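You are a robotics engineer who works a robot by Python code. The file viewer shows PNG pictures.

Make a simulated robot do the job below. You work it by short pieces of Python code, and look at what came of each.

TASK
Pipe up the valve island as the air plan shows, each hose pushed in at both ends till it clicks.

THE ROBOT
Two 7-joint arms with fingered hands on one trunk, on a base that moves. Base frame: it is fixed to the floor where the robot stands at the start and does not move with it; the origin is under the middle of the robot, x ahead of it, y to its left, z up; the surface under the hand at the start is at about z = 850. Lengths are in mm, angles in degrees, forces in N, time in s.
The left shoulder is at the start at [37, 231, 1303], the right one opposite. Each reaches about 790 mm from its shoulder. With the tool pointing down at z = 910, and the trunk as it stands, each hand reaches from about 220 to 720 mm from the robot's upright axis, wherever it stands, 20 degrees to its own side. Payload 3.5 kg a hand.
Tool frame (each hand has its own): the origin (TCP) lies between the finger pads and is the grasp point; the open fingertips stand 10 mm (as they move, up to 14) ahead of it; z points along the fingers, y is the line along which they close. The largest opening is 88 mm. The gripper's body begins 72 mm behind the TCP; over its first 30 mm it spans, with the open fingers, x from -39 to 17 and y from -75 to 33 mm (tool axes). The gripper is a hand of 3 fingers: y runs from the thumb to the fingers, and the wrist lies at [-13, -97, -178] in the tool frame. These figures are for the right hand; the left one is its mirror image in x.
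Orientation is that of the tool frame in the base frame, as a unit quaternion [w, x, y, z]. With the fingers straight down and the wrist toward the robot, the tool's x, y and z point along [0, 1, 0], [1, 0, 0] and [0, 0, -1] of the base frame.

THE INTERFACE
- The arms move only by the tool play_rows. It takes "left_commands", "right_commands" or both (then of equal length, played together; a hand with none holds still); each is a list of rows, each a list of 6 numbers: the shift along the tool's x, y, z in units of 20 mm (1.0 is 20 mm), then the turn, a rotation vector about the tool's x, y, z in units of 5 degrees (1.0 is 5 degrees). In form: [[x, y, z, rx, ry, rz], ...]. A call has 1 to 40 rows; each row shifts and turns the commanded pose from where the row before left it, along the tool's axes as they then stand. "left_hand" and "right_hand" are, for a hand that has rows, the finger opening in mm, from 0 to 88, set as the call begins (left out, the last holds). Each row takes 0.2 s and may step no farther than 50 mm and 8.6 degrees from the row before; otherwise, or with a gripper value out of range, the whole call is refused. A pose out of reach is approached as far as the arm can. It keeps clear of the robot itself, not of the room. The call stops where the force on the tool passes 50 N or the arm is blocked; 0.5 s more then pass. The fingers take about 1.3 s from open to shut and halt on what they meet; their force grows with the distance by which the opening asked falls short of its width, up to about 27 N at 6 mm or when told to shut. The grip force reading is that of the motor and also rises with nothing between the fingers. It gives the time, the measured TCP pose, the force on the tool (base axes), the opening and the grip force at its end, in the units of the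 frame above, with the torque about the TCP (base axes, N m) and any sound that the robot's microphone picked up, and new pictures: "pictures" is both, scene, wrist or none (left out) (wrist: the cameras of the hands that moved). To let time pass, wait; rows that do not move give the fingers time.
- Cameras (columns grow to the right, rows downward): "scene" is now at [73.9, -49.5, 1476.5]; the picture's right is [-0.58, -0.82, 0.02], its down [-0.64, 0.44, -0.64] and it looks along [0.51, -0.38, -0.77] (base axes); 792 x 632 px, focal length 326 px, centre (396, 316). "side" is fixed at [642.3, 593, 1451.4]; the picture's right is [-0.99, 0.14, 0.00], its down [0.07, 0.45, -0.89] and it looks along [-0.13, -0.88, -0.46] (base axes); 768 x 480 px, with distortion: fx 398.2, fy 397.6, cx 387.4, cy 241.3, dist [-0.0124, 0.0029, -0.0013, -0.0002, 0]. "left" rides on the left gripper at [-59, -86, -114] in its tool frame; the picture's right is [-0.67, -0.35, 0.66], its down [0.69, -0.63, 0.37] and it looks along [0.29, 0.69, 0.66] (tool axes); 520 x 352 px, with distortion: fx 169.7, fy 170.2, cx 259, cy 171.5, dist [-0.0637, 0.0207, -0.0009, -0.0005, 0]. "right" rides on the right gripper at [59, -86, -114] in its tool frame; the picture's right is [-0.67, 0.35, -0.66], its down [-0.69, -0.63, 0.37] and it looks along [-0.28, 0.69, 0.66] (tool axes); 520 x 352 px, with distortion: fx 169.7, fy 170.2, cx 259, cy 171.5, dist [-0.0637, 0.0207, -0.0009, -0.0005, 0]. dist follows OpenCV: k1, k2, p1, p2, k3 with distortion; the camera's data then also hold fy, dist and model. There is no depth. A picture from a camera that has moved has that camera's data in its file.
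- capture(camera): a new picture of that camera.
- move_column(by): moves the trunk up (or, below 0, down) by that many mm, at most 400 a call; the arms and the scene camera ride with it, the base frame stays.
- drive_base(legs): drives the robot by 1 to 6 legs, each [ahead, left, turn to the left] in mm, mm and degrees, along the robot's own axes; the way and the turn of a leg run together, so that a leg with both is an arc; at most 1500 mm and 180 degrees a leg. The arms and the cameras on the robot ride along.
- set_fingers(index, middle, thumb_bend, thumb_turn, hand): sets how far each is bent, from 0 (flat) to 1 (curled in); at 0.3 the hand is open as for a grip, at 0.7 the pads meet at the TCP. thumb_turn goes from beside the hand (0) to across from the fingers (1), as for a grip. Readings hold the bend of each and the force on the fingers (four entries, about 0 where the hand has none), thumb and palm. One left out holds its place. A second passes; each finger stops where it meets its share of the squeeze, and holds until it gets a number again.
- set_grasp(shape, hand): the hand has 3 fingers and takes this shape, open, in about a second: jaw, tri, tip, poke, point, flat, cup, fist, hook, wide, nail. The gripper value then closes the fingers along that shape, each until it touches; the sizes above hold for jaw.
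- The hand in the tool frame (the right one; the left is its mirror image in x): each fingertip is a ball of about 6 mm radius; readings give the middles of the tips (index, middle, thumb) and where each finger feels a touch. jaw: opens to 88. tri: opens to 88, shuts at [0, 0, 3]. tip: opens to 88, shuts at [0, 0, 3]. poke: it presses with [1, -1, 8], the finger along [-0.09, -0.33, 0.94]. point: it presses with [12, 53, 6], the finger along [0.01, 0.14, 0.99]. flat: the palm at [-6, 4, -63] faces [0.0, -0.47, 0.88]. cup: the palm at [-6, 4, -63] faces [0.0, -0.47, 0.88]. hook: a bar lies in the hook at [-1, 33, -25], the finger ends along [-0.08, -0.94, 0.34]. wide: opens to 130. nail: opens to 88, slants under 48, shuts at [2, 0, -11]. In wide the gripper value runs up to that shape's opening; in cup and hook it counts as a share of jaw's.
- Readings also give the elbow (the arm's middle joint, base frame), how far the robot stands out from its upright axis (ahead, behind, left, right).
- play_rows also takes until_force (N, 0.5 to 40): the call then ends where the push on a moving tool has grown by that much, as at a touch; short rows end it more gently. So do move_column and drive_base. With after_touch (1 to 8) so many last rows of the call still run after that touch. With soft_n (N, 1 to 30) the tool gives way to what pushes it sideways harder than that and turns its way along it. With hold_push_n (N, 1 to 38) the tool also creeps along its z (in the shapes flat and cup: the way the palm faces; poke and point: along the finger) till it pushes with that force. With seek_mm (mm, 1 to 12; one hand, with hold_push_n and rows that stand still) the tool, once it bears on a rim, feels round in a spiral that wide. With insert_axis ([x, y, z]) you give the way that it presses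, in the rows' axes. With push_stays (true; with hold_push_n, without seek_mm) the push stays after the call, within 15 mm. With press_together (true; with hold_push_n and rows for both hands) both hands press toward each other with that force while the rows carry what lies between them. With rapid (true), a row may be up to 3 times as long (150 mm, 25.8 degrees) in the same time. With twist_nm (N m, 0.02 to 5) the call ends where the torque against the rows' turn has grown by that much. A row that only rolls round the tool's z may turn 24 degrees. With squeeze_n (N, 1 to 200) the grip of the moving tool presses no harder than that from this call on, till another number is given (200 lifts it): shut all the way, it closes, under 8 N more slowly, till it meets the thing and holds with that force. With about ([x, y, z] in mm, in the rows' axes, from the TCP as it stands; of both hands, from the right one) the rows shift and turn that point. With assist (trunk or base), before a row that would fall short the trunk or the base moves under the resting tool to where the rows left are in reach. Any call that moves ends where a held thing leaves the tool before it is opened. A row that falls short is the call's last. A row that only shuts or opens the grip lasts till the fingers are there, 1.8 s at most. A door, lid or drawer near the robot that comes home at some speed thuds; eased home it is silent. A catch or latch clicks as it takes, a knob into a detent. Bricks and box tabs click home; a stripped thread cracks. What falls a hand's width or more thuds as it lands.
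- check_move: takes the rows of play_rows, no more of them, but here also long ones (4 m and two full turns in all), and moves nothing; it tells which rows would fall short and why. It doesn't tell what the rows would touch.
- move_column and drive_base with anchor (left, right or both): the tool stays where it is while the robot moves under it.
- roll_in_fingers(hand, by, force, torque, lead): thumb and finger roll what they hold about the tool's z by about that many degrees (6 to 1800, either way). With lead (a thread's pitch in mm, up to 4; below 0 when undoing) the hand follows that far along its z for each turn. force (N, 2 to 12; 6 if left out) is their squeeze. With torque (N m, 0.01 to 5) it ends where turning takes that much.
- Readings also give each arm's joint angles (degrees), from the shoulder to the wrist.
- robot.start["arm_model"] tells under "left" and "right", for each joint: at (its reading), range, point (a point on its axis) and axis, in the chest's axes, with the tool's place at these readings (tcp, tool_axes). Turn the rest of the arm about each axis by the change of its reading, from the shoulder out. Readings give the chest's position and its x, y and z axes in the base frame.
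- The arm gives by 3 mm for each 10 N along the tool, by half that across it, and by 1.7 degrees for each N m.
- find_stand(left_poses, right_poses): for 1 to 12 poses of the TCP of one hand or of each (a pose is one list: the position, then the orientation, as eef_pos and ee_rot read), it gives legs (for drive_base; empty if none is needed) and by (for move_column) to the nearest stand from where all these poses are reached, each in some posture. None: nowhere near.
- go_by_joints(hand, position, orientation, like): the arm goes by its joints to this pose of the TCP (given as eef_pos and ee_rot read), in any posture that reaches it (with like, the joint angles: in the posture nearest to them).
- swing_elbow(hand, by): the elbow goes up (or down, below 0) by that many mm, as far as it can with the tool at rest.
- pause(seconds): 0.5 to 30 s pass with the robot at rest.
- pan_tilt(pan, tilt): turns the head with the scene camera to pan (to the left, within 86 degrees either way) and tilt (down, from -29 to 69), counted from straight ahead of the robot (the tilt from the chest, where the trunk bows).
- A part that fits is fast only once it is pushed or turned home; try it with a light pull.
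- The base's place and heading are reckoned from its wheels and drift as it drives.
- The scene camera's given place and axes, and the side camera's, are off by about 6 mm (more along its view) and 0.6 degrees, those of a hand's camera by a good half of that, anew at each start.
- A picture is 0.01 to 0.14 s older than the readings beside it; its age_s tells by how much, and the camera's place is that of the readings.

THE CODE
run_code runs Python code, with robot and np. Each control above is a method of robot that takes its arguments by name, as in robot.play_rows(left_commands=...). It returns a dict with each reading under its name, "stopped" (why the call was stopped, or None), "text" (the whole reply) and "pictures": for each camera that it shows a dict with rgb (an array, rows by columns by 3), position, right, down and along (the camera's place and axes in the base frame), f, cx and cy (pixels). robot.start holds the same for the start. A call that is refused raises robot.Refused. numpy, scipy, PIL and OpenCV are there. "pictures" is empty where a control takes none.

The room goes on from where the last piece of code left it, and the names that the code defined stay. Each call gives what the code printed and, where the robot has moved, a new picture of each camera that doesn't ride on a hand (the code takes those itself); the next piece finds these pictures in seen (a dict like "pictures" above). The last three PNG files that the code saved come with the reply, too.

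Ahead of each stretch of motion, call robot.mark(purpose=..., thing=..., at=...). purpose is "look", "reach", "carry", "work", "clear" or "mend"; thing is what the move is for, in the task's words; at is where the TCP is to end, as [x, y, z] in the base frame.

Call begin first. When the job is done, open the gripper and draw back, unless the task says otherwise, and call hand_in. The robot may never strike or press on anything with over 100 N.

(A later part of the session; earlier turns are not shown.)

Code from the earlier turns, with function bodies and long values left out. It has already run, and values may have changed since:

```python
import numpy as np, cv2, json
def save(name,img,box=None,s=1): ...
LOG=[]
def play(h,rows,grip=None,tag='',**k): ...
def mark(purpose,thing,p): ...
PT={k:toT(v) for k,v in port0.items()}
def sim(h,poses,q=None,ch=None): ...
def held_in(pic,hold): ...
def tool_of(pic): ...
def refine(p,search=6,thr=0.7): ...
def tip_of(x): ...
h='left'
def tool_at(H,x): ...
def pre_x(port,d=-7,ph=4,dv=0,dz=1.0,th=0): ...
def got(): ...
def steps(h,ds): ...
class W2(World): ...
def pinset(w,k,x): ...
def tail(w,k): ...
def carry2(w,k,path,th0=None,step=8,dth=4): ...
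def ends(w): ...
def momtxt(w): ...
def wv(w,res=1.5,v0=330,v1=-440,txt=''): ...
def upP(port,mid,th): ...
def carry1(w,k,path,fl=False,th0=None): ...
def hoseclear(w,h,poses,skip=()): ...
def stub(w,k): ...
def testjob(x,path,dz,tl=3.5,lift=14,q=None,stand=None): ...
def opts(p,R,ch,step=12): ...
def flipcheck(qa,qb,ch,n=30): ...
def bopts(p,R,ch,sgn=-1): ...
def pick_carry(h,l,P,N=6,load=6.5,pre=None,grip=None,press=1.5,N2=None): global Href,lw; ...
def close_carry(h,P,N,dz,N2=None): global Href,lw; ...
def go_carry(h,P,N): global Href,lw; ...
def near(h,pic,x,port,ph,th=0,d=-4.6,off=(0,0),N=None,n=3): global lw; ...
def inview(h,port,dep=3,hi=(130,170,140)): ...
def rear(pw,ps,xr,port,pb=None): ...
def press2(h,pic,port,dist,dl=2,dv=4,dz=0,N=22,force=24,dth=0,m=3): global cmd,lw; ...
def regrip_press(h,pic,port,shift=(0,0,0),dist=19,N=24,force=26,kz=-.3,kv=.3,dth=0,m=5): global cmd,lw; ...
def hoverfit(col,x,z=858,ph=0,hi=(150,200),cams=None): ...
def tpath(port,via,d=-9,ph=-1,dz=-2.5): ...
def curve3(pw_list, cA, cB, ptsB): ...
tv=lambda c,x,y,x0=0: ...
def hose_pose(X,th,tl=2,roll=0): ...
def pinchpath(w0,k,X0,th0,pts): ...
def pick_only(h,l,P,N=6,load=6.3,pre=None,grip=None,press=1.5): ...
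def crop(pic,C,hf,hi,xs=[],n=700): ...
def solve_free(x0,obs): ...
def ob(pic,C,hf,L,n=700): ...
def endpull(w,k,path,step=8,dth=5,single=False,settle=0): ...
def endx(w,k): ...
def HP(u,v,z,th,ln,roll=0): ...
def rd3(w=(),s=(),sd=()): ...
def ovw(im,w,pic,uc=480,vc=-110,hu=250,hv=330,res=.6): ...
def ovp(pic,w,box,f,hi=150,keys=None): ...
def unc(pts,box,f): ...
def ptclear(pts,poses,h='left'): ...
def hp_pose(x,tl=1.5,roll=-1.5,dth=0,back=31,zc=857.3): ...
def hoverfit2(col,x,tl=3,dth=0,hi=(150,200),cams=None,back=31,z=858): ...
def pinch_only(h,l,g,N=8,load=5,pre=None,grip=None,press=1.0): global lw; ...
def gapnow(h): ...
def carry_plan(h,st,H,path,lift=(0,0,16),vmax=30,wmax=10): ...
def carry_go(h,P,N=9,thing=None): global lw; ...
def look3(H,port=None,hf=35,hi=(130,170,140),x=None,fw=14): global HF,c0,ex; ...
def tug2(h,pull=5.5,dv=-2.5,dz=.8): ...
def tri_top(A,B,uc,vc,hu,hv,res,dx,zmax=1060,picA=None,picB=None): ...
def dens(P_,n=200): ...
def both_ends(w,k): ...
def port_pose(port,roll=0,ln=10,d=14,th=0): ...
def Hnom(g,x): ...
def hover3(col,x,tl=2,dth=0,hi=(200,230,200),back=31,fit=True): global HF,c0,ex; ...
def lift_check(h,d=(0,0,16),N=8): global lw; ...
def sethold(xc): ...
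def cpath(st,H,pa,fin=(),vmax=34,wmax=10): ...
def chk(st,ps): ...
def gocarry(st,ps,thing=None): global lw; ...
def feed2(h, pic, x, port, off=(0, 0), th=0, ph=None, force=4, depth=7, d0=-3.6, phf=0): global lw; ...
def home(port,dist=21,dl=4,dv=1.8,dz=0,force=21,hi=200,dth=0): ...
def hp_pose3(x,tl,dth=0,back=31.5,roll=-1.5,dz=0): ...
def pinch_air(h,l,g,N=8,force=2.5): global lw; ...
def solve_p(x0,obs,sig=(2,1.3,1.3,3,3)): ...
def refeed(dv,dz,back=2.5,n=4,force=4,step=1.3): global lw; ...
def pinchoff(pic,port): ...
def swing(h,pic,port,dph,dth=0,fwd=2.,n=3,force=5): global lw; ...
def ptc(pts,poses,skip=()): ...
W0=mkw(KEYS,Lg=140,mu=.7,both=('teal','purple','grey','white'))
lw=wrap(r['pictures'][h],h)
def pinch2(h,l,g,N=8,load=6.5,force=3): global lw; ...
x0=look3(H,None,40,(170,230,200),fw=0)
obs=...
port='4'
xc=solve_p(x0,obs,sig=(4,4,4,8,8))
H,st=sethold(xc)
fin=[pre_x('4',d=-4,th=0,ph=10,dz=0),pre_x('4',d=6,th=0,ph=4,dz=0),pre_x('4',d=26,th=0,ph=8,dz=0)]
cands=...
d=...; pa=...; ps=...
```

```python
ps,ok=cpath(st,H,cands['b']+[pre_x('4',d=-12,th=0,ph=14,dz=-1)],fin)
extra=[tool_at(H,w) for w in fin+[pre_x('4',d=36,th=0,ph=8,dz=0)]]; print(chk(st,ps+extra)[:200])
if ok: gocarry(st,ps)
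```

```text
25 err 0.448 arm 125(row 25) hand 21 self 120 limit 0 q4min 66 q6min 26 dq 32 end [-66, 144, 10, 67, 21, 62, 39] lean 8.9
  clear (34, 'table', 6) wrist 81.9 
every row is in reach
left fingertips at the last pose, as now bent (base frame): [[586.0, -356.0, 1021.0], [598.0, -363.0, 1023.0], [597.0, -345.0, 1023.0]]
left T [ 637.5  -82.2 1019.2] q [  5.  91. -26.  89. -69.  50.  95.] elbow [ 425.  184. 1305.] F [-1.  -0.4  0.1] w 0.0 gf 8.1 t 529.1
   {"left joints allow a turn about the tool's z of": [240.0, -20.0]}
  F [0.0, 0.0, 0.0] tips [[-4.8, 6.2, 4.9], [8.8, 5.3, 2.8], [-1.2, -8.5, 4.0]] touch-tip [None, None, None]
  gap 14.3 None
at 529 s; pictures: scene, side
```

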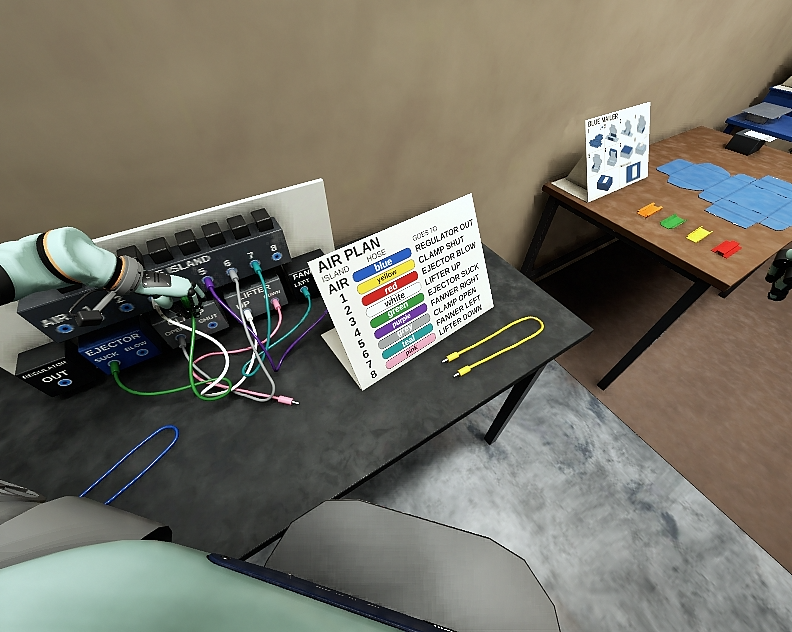

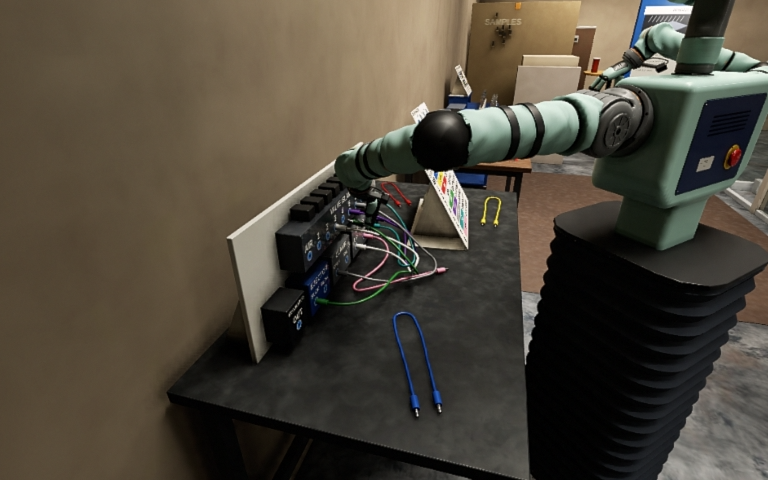

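```python
l,s_,b=got(); x0=look3(H,port,hi=(150,200,170)); print(chk(tool_of(l),extra)[:300])
```

```text
nominal [ 669.3  -80.9 1020.9   -0.1   14. ] tip [-11.6   0.1  -0.3]
every row is in reach
left fingertips at the last pose, as now bent (base frame): [[585.0, -357.0, 1020.0], [598.0, -362.0, 1023.0], [596.0, -346.0, 1022.0]]
at 529 s; pictures: scene, side, a.png
```

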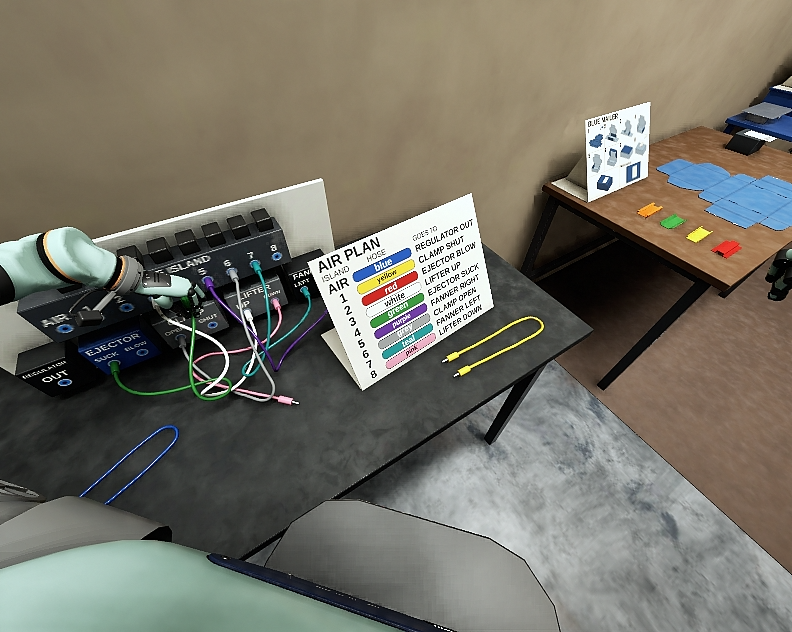

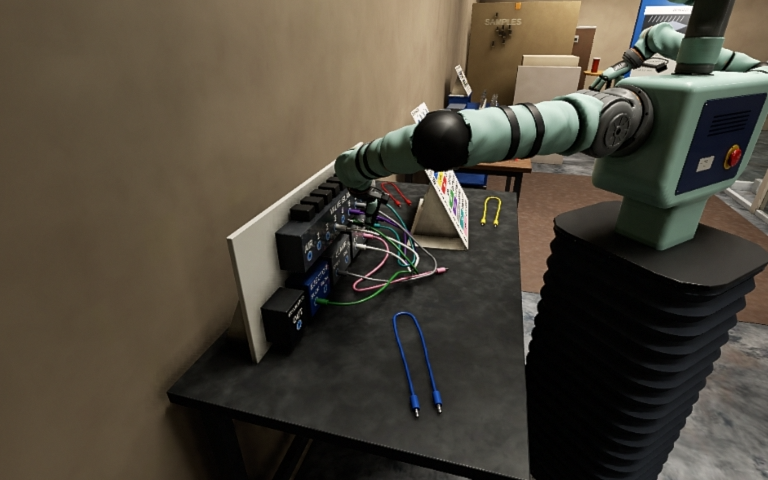

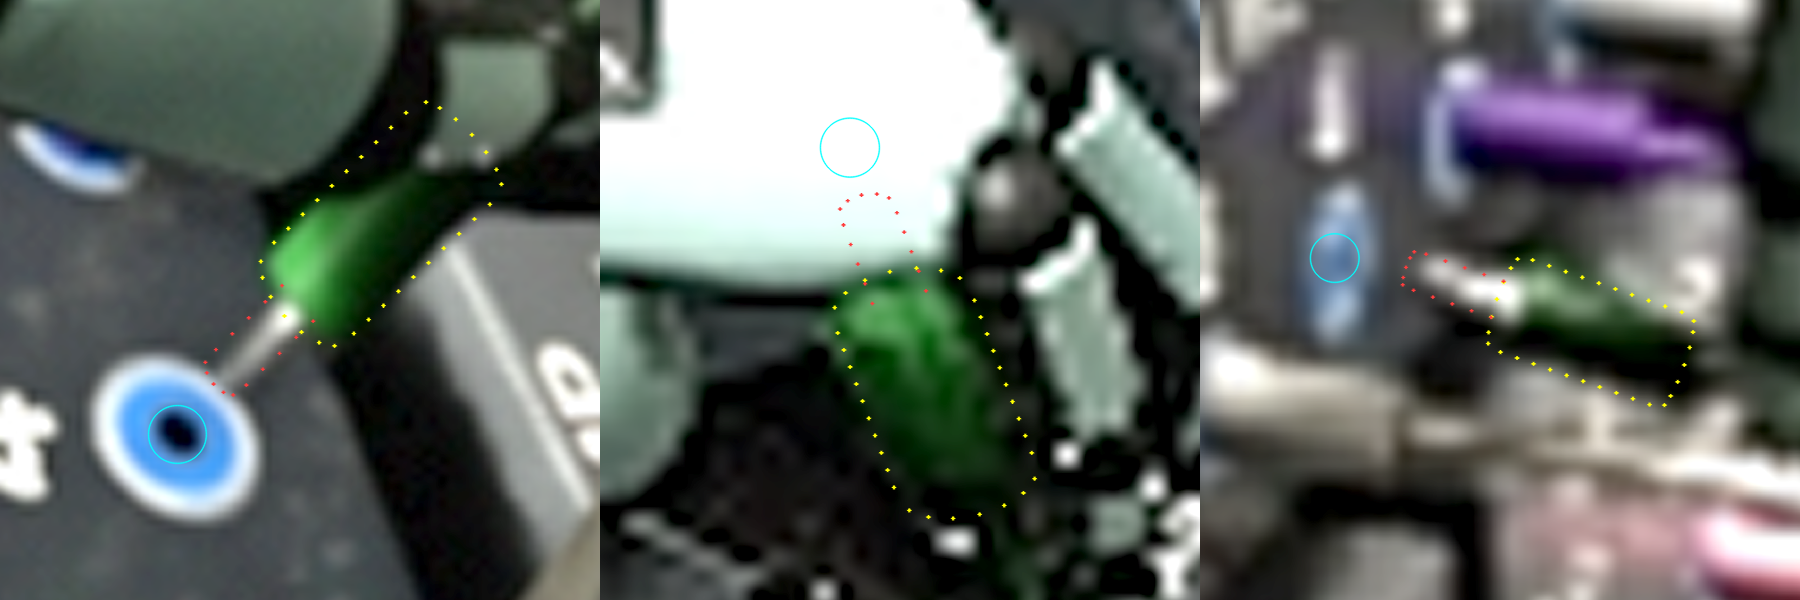

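```python
import inspect
x=solve_p(x0,rd3(w=[('pt',222,381,28,.5),('pt',292,315,13,.6)],s=[('ln',893,320,1.2),('ln',945,460,1.2)],sd=[('pt',1420,266,28,1.5),('pt',1495,292,13,1.5)]))
look3(H,port,x=x)
```

```text
x [ 670.2  -79.9 1022.    -1.2   12.4] d [ 0.9  1.1  1.  -1.1 -1.5] res [-1.1  0.8  1.4 -1.8 -0.4  0.2 -1.8  0.1  0.3  0.7] tip [-10.5   0.7   0. ]
nominal [ 669.3  -80.9 1020.9   -0.1   14. ] tip [-11.6   0.1  -0.3]
at 529 s; pictures: a.png
```

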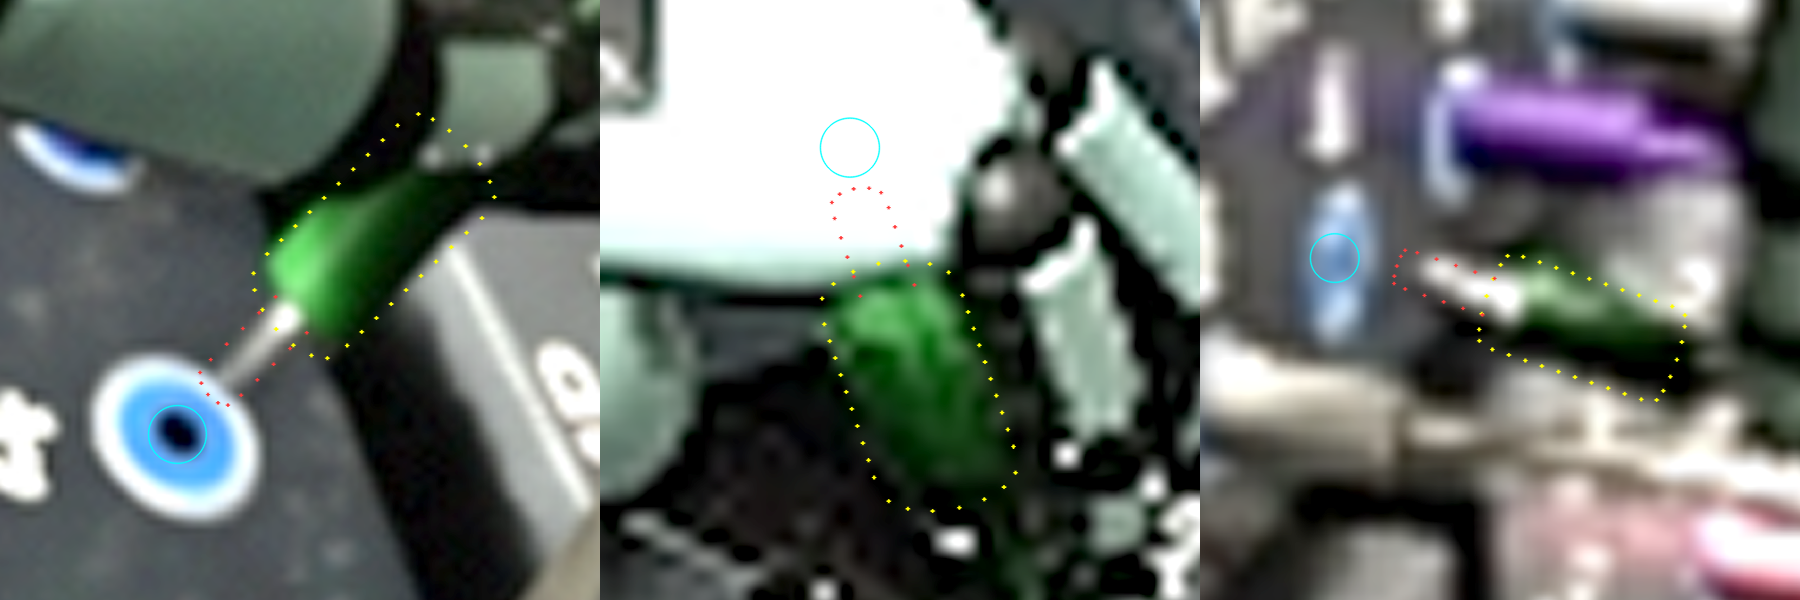

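```python
xm=x0+.7*(x-x0)
mark('work','green hose into port 4',PT[port]+[-35,0,0])
hold,d=feed2(h,l,xm,port,ph=10,phf=4)
l,s_,b=got(); H=hold; xx=look3(H,port); pinchoff(l,port)
```

```text
clear (20, 'sol', 2) wrist 70.6 
left T [ 649.6  -83.7 1026.8] q [ 15.  87. -30.  79. -71.  65.  91.] elbow [ 441.  164. 1293.] F [-3.8 -0.4 -1. ] w 0.0 gf 7.9 t 531.6
  STOPPED stopped in row 10 (left hand): the force on the tool changed by as much as was asked; the commanded pose now lies on the row's line, as far along as the tool got
   {"left joints allow a turn about the tool's z of": [300.0, -30.0], 'stopped in row 10 (left hand)': "the force on the tool changed by as much as was asked; the commanded pose now lies on the row's line, as far along as the tool got"}
  tip at [ 2.6 -0.1 -0. ] None F [-3.8 -0.4 -1. ] lean 0.6
  F [0.1, 0.1, 0.0] tips [[-4.8, 6.2, 4.9], [8.8, 5.3, 2.8], [-1.2, -8.5, 4.0]] touch-tip [None, None, None]
nominal [ 682.7  -81.2 1025.7   -0.     4.7] tip [ 2.6 -0.1 -0. ]
pinch-port [-57.2  -1.7  -4. ] axis in tool [ 1.  -0.1  0. ]
at 532 s; pictures: scene, side, a.png
```

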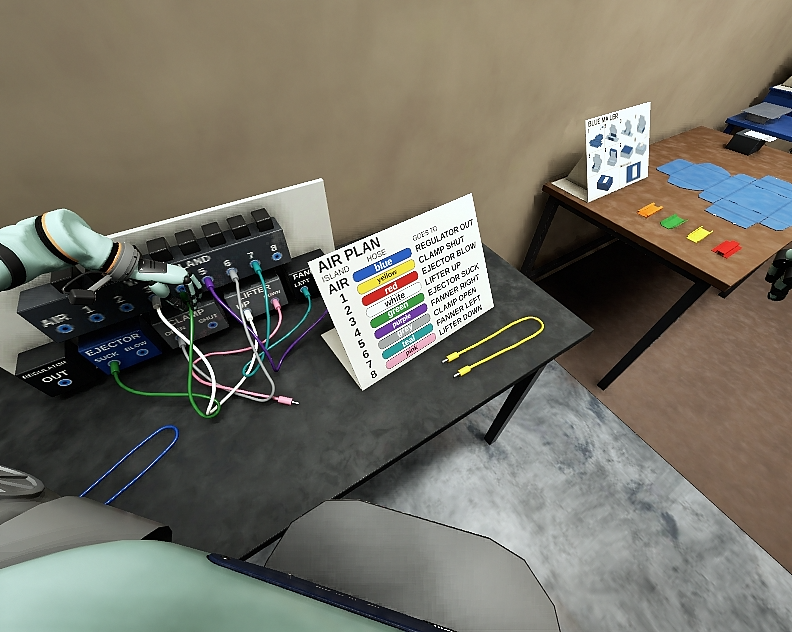

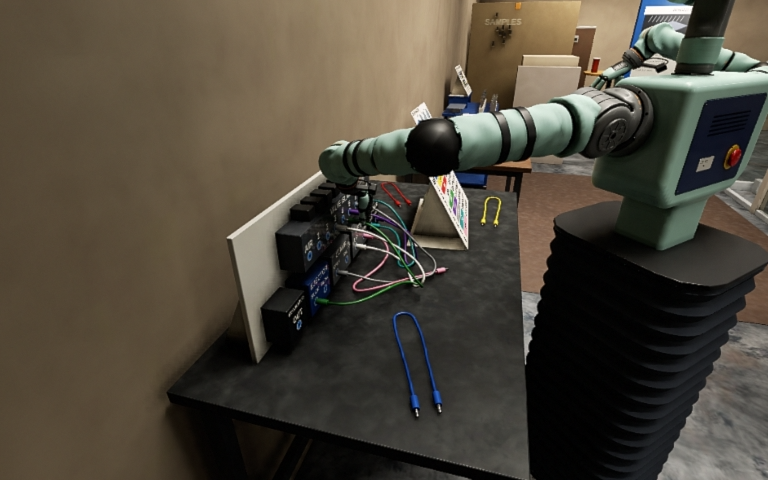

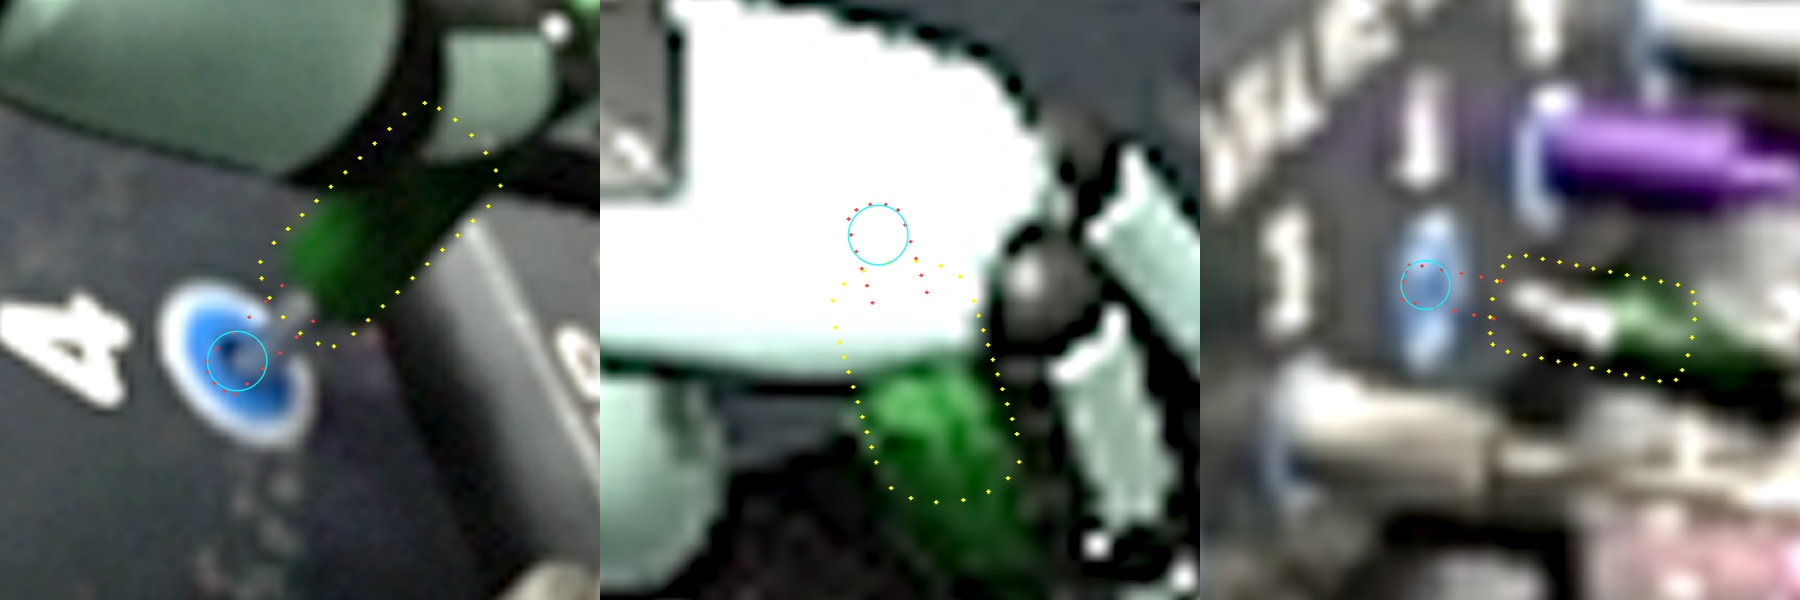

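```python
l,s_,b=got(); xx=look3(H,port,hf=28,hi=(110,170,140)); pinchoff(l,port)
```

```text
nominal [ 682.7  -81.2 1025.7   -0.     4.7] tip [ 2.6 -0.1 -0. ]
pinch-port [-57.2  -1.7  -4. ] axis in tool [ 1.  -0.1  0. ]
at 532 s; pictures: a.png
```

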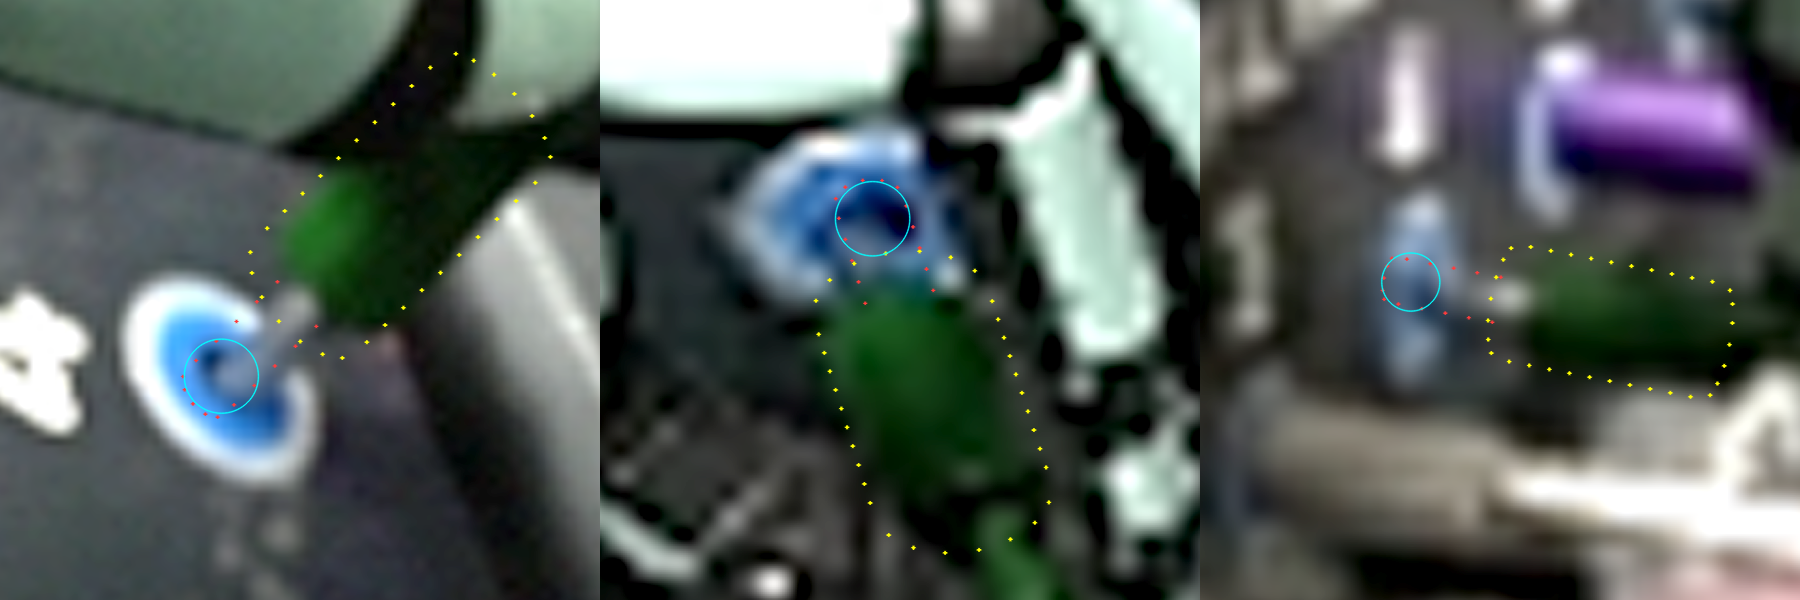

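```python
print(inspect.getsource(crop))
save('a.png',np.hstack([crop(l,PT[port]+[-6,0,0],16,90,[],800),crop(s_,PT[port]+[-6,0,0],18,130,[],800)]))
print(LOG[-3:] if isinstance(LOG,list) else '')
```

```text
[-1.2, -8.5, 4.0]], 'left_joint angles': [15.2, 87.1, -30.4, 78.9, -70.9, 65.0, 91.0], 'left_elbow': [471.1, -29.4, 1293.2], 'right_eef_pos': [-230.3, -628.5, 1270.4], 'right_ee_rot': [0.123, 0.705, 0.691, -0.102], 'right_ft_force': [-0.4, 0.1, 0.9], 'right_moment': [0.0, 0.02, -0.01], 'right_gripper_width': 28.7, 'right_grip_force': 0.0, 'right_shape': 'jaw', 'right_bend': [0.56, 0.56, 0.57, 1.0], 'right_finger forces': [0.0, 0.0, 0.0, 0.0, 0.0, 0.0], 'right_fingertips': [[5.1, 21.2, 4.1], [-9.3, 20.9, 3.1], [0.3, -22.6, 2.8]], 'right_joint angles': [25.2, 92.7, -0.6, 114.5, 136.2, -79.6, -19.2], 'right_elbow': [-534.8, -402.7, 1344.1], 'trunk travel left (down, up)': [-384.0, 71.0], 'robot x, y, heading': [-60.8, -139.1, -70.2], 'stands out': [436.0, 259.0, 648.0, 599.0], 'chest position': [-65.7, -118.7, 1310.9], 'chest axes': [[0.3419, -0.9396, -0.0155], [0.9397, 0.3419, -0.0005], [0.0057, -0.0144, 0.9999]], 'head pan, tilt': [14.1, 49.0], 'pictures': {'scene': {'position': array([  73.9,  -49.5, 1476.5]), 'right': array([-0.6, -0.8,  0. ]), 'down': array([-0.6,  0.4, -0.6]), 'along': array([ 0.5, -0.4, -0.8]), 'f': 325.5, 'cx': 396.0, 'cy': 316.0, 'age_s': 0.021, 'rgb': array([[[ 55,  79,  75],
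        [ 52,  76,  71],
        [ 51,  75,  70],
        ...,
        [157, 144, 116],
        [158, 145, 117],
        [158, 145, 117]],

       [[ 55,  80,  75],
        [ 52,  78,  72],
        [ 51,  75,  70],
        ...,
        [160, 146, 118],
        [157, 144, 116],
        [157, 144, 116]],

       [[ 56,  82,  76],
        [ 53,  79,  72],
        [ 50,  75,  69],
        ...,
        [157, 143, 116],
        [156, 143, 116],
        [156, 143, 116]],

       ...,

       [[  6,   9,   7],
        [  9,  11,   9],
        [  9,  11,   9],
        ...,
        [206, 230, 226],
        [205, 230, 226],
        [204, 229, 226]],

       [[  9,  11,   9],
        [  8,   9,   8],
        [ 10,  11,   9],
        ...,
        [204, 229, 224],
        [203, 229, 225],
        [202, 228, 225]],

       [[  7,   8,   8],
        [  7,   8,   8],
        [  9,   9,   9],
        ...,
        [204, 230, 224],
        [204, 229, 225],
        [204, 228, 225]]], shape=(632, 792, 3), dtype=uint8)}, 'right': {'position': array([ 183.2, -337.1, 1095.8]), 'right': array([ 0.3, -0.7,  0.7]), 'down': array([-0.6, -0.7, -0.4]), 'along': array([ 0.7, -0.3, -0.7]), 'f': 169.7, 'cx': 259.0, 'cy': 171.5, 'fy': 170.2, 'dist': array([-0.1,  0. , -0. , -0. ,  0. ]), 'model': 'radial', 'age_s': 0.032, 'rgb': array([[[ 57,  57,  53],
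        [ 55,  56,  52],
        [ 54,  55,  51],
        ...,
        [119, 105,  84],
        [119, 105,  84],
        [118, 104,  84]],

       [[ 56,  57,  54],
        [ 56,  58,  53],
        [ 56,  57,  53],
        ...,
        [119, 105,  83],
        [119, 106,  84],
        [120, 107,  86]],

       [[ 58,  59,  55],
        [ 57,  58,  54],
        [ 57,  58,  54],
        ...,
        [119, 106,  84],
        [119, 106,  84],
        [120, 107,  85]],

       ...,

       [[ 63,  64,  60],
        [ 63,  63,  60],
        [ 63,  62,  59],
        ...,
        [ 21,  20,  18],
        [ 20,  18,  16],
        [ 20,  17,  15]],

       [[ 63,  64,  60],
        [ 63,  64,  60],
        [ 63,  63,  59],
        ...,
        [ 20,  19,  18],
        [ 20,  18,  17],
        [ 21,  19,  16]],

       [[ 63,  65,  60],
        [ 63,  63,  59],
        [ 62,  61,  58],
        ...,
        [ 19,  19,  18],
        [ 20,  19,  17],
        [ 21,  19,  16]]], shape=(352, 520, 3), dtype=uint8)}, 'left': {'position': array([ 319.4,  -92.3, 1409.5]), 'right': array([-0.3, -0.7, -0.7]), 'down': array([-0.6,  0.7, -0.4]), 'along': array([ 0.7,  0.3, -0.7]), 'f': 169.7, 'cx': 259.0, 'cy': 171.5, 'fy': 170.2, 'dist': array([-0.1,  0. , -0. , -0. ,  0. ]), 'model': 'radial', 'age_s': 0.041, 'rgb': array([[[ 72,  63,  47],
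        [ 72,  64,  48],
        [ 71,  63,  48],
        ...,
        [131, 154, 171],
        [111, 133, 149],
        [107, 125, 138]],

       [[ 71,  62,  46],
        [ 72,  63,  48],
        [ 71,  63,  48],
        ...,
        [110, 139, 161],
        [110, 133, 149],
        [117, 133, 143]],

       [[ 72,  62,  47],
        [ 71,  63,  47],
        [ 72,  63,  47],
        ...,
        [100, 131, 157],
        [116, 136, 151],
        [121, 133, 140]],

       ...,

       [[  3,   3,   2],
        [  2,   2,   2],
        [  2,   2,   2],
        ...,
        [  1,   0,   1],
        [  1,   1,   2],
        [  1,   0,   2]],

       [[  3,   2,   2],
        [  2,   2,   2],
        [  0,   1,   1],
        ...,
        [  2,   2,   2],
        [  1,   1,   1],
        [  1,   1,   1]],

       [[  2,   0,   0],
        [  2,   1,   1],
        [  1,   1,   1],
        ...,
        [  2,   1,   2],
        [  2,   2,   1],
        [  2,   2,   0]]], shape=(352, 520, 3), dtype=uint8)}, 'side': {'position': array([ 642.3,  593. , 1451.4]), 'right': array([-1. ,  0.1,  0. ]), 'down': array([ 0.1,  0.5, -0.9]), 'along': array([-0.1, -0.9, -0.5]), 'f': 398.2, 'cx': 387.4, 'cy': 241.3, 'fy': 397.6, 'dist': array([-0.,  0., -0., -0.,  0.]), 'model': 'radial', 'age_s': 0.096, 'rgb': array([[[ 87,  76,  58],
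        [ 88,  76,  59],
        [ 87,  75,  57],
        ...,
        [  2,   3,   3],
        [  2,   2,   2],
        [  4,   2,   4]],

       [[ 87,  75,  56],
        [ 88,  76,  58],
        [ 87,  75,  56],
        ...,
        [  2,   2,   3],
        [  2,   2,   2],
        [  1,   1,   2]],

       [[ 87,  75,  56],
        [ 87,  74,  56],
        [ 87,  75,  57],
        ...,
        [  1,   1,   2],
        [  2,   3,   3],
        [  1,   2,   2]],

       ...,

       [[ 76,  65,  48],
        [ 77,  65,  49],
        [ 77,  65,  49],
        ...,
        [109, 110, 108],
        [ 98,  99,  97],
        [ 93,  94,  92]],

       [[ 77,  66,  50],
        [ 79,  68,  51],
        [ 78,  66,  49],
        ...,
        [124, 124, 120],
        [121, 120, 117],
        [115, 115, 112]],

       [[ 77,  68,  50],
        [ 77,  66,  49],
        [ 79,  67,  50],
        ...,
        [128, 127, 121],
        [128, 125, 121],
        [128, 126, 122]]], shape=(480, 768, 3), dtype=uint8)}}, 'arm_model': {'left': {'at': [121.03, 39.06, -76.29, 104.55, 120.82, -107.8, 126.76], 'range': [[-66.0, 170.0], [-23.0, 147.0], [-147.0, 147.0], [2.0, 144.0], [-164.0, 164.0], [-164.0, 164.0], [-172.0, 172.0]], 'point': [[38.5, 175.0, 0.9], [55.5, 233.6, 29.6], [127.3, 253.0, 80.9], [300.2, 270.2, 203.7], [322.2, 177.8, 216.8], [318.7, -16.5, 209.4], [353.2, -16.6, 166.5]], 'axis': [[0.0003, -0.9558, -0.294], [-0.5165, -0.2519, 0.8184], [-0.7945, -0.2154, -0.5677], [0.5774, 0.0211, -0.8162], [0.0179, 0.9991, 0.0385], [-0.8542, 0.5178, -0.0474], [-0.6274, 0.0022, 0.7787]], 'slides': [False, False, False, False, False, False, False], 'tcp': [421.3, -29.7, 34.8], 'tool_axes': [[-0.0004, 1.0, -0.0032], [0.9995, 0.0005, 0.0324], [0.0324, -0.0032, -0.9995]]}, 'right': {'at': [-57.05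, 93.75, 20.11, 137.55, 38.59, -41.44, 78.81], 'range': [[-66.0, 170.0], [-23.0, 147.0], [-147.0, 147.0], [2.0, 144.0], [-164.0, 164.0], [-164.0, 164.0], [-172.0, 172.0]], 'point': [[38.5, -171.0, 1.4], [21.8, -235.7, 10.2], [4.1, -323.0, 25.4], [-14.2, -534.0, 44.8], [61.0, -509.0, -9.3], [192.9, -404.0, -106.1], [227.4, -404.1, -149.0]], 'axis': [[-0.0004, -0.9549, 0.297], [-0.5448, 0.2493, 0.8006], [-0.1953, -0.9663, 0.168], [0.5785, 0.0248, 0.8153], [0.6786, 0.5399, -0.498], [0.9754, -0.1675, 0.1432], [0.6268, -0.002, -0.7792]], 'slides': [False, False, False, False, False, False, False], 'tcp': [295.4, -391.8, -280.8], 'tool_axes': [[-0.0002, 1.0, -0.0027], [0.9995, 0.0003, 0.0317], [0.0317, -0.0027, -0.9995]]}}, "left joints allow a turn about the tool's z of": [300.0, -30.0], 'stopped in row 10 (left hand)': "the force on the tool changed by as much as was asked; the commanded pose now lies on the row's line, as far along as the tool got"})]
at 532 s; pictures: a.png
```

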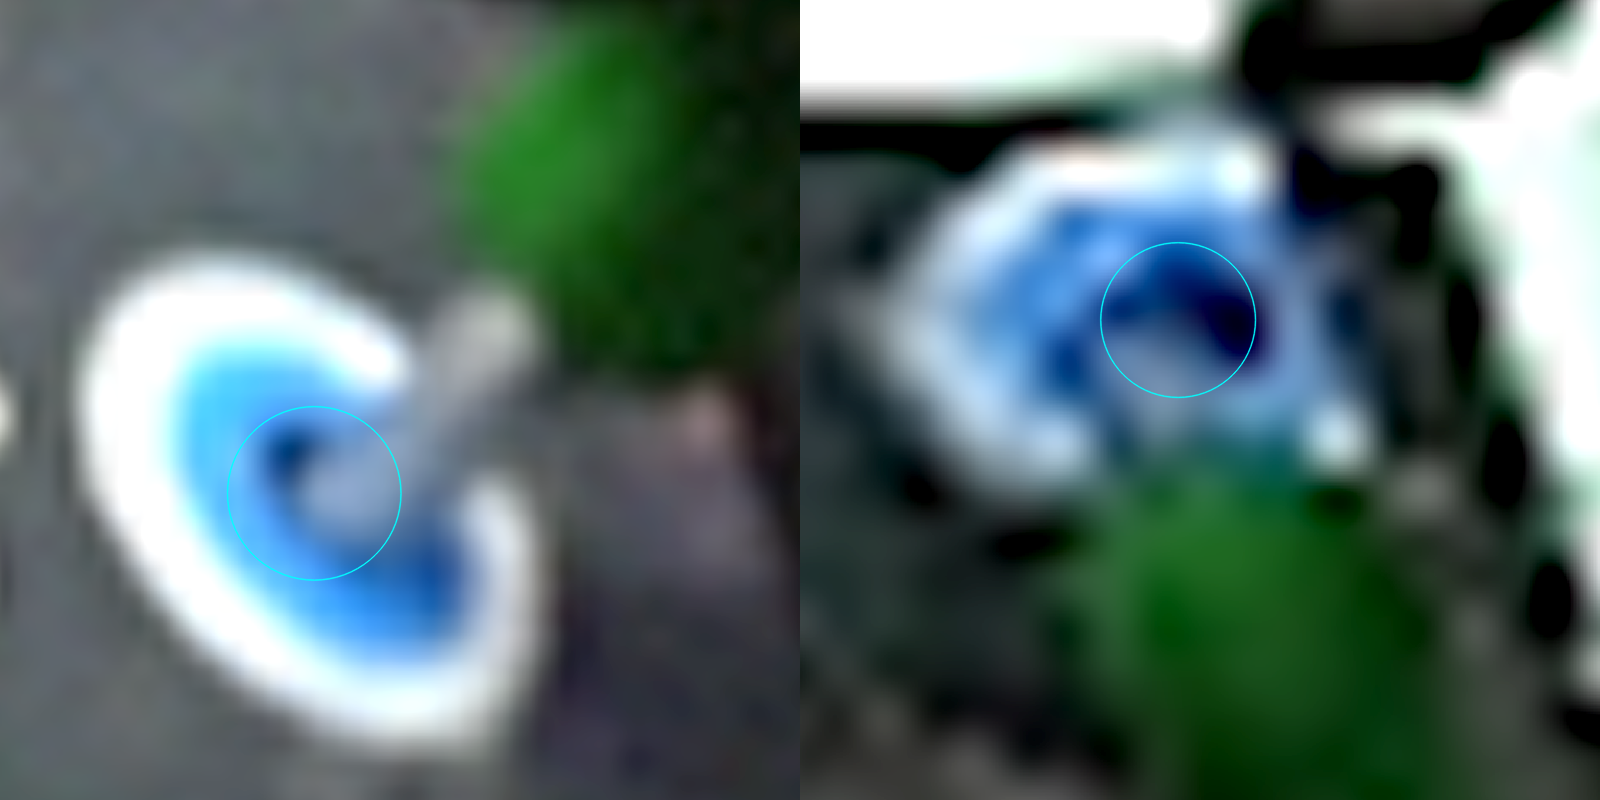

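```python
refeed(-0.8,1.4,back=2.2,n=3)
save('a.png',crop(lw,PT[port]+[-6,0,0],16,90,[],700))
```

```text
left T [ 647.3  -83.5 1030.6] q [ 15.  88. -30.  79. -70.  66.  91.] elbow [ 440.  166. 1293.] F [-0.3 -0.  -0.5] w 0.0 gf 7.7 t 532.8
   {"left joints allow a turn about the tool's z of": [300.0, -30.0]}
left T [ 650.2  -83.1 1030.9] q [ 16.  87. -31.  78. -71.  66.  90.] elbow [ 443.  166. 1292.] F [-3.9  0.8 -0.4] w 0.0 gf 7.8 t 534.3
  STOPPED stopped in row 5 (left hand): the force on the tool changed by as much as was asked; the commanded pose now lies on the row's line, as far along as the tool got
   {"left joints allow a turn about the tool's z of": [300.0, -30.0], 'stopped in row 5 (left hand)': "the force on the tool changed by as much as was asked; the commanded pose now lies on the row's line, as far along as the tool got"}
F [-3.9  0.8 -0.4] tip [2.6 0.  2.3]
at 534 s; pictures: scene, side, a.png
```

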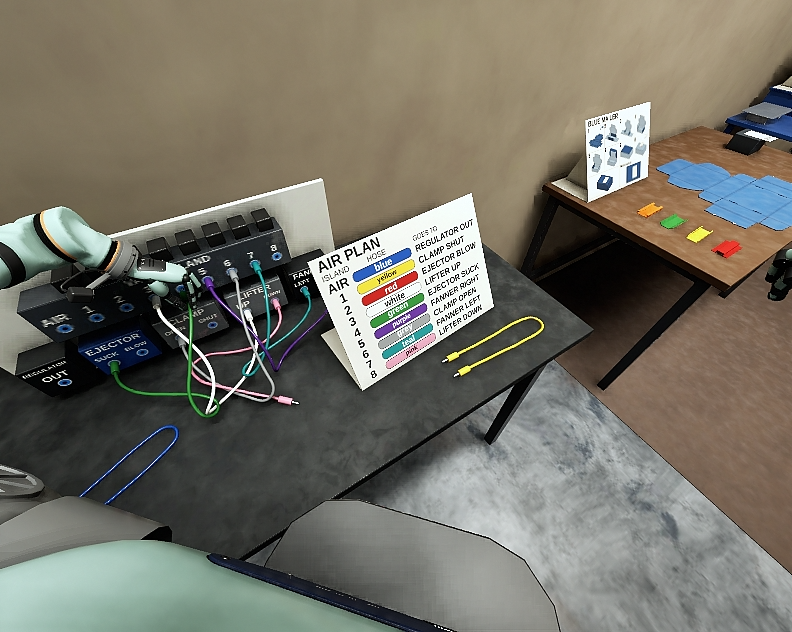

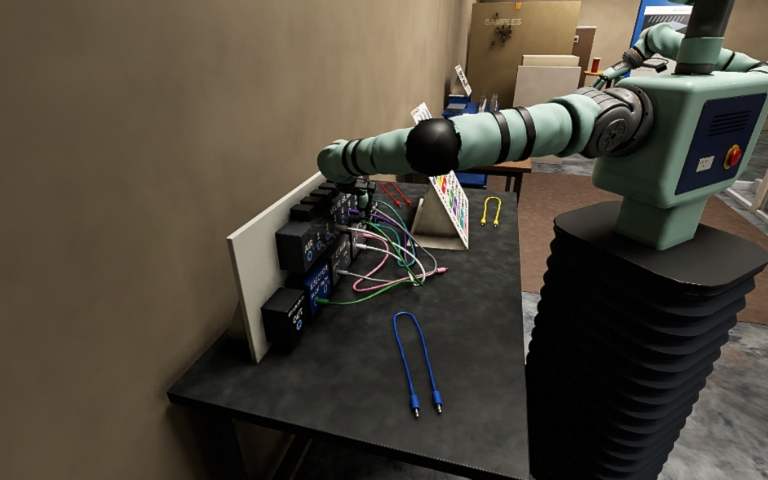

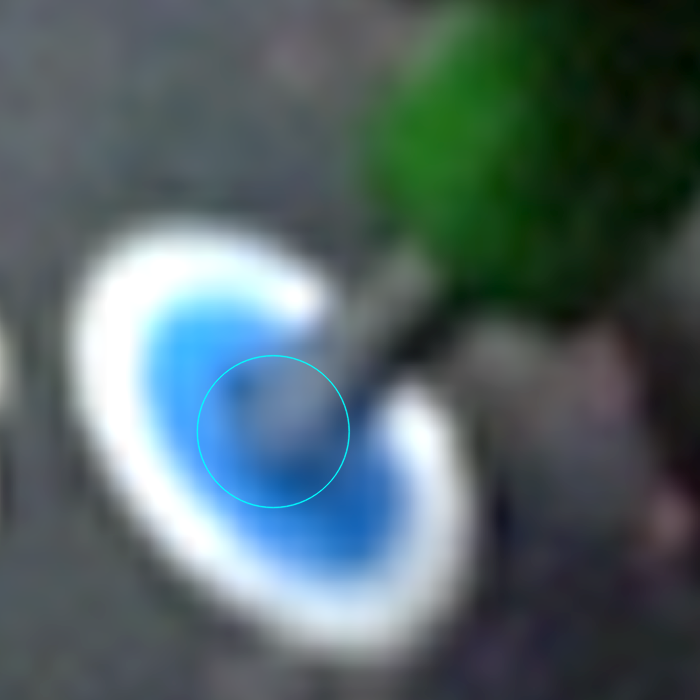

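```python
l,s_,b=got()
save('a.png',np.hstack([crop(l,PT[port]+[-10,0,0],22,90,[],600),crop(s_,PT[port]+[-10,0,0],22,130,[],600),crop(b,PT[port]+[-10,0,0],30,110,[],600)]))
pinchoff(l,port); print(held_in(l,hold).round(1)); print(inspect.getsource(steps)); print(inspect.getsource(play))
```

```text
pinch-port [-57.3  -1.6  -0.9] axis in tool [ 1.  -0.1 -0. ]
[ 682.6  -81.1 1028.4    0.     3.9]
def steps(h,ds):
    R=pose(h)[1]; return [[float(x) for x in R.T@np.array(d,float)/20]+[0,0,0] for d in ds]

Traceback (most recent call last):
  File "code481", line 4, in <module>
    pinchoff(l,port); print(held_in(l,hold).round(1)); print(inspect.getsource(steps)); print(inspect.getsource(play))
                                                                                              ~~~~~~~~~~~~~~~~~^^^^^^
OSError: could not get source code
at 534 s; pictures: a.png
```

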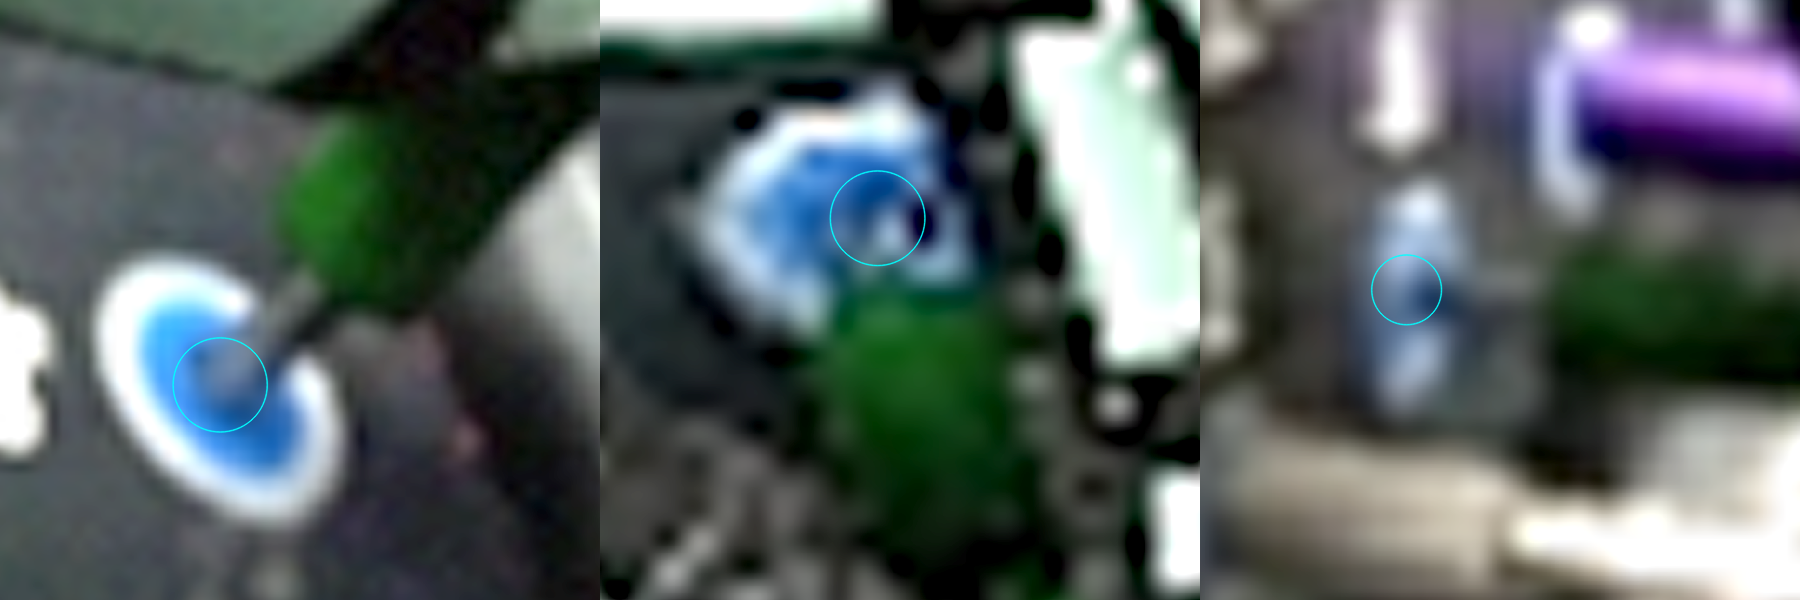

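```python
hd=press2(h,l,port,6.5,dl=1,dv=.6,dz=-.6,N=27,force=7,m=2)
refine(lw); print((tip_of(held_in(lw,hold))-PT[port]).round(1))
save('a.png',crop(lw,PT[port]+[-10,0,0],22,90,[],600))
```

```text
lean + 1.0 wrist 72.6 (20, 'sol', 2)
left T [ 649.6  -84.4 1028.6] q [ 16.  87. -31.  78. -71.  66.  91.] elbow [ 440.  161. 1287.] F [-5.1 -0.9 -0.4] w 0.0 gf 26.6 t 535.6
  STOPPED stopped in row 3 (left hand): the force on the tool changed by as much as was asked; the commanded pose now lies on the row's line, as far along as the tool got
   {'left_touch': [None, [14.0, 0.7, 3.6], None], "left joints allow a turn about the tool's z of": [300.0, -30.0], 'stopped in row 3 (left hand)': "the force on the tool changed by as much as was asked; the commanded pose now lies on the row's line, as far along as the tool got"}
  F [0.0, 2.7, 0.0] tips [[-5.2, 5.9, 5.5], [11.2, 5.0, 3.1], [-1.2, -8.5, 4.0]] touch-tip [None, [2.8, -4.3, 0.5], None]
heard None F [-5.1 -0.9 -0.4] M [ 14.  17. -70.] moved [-1.1 -0.4 -2.5]
[ 2.6 -1.5  1.8]
at 536 s; pictures: scene, side, a.png
```

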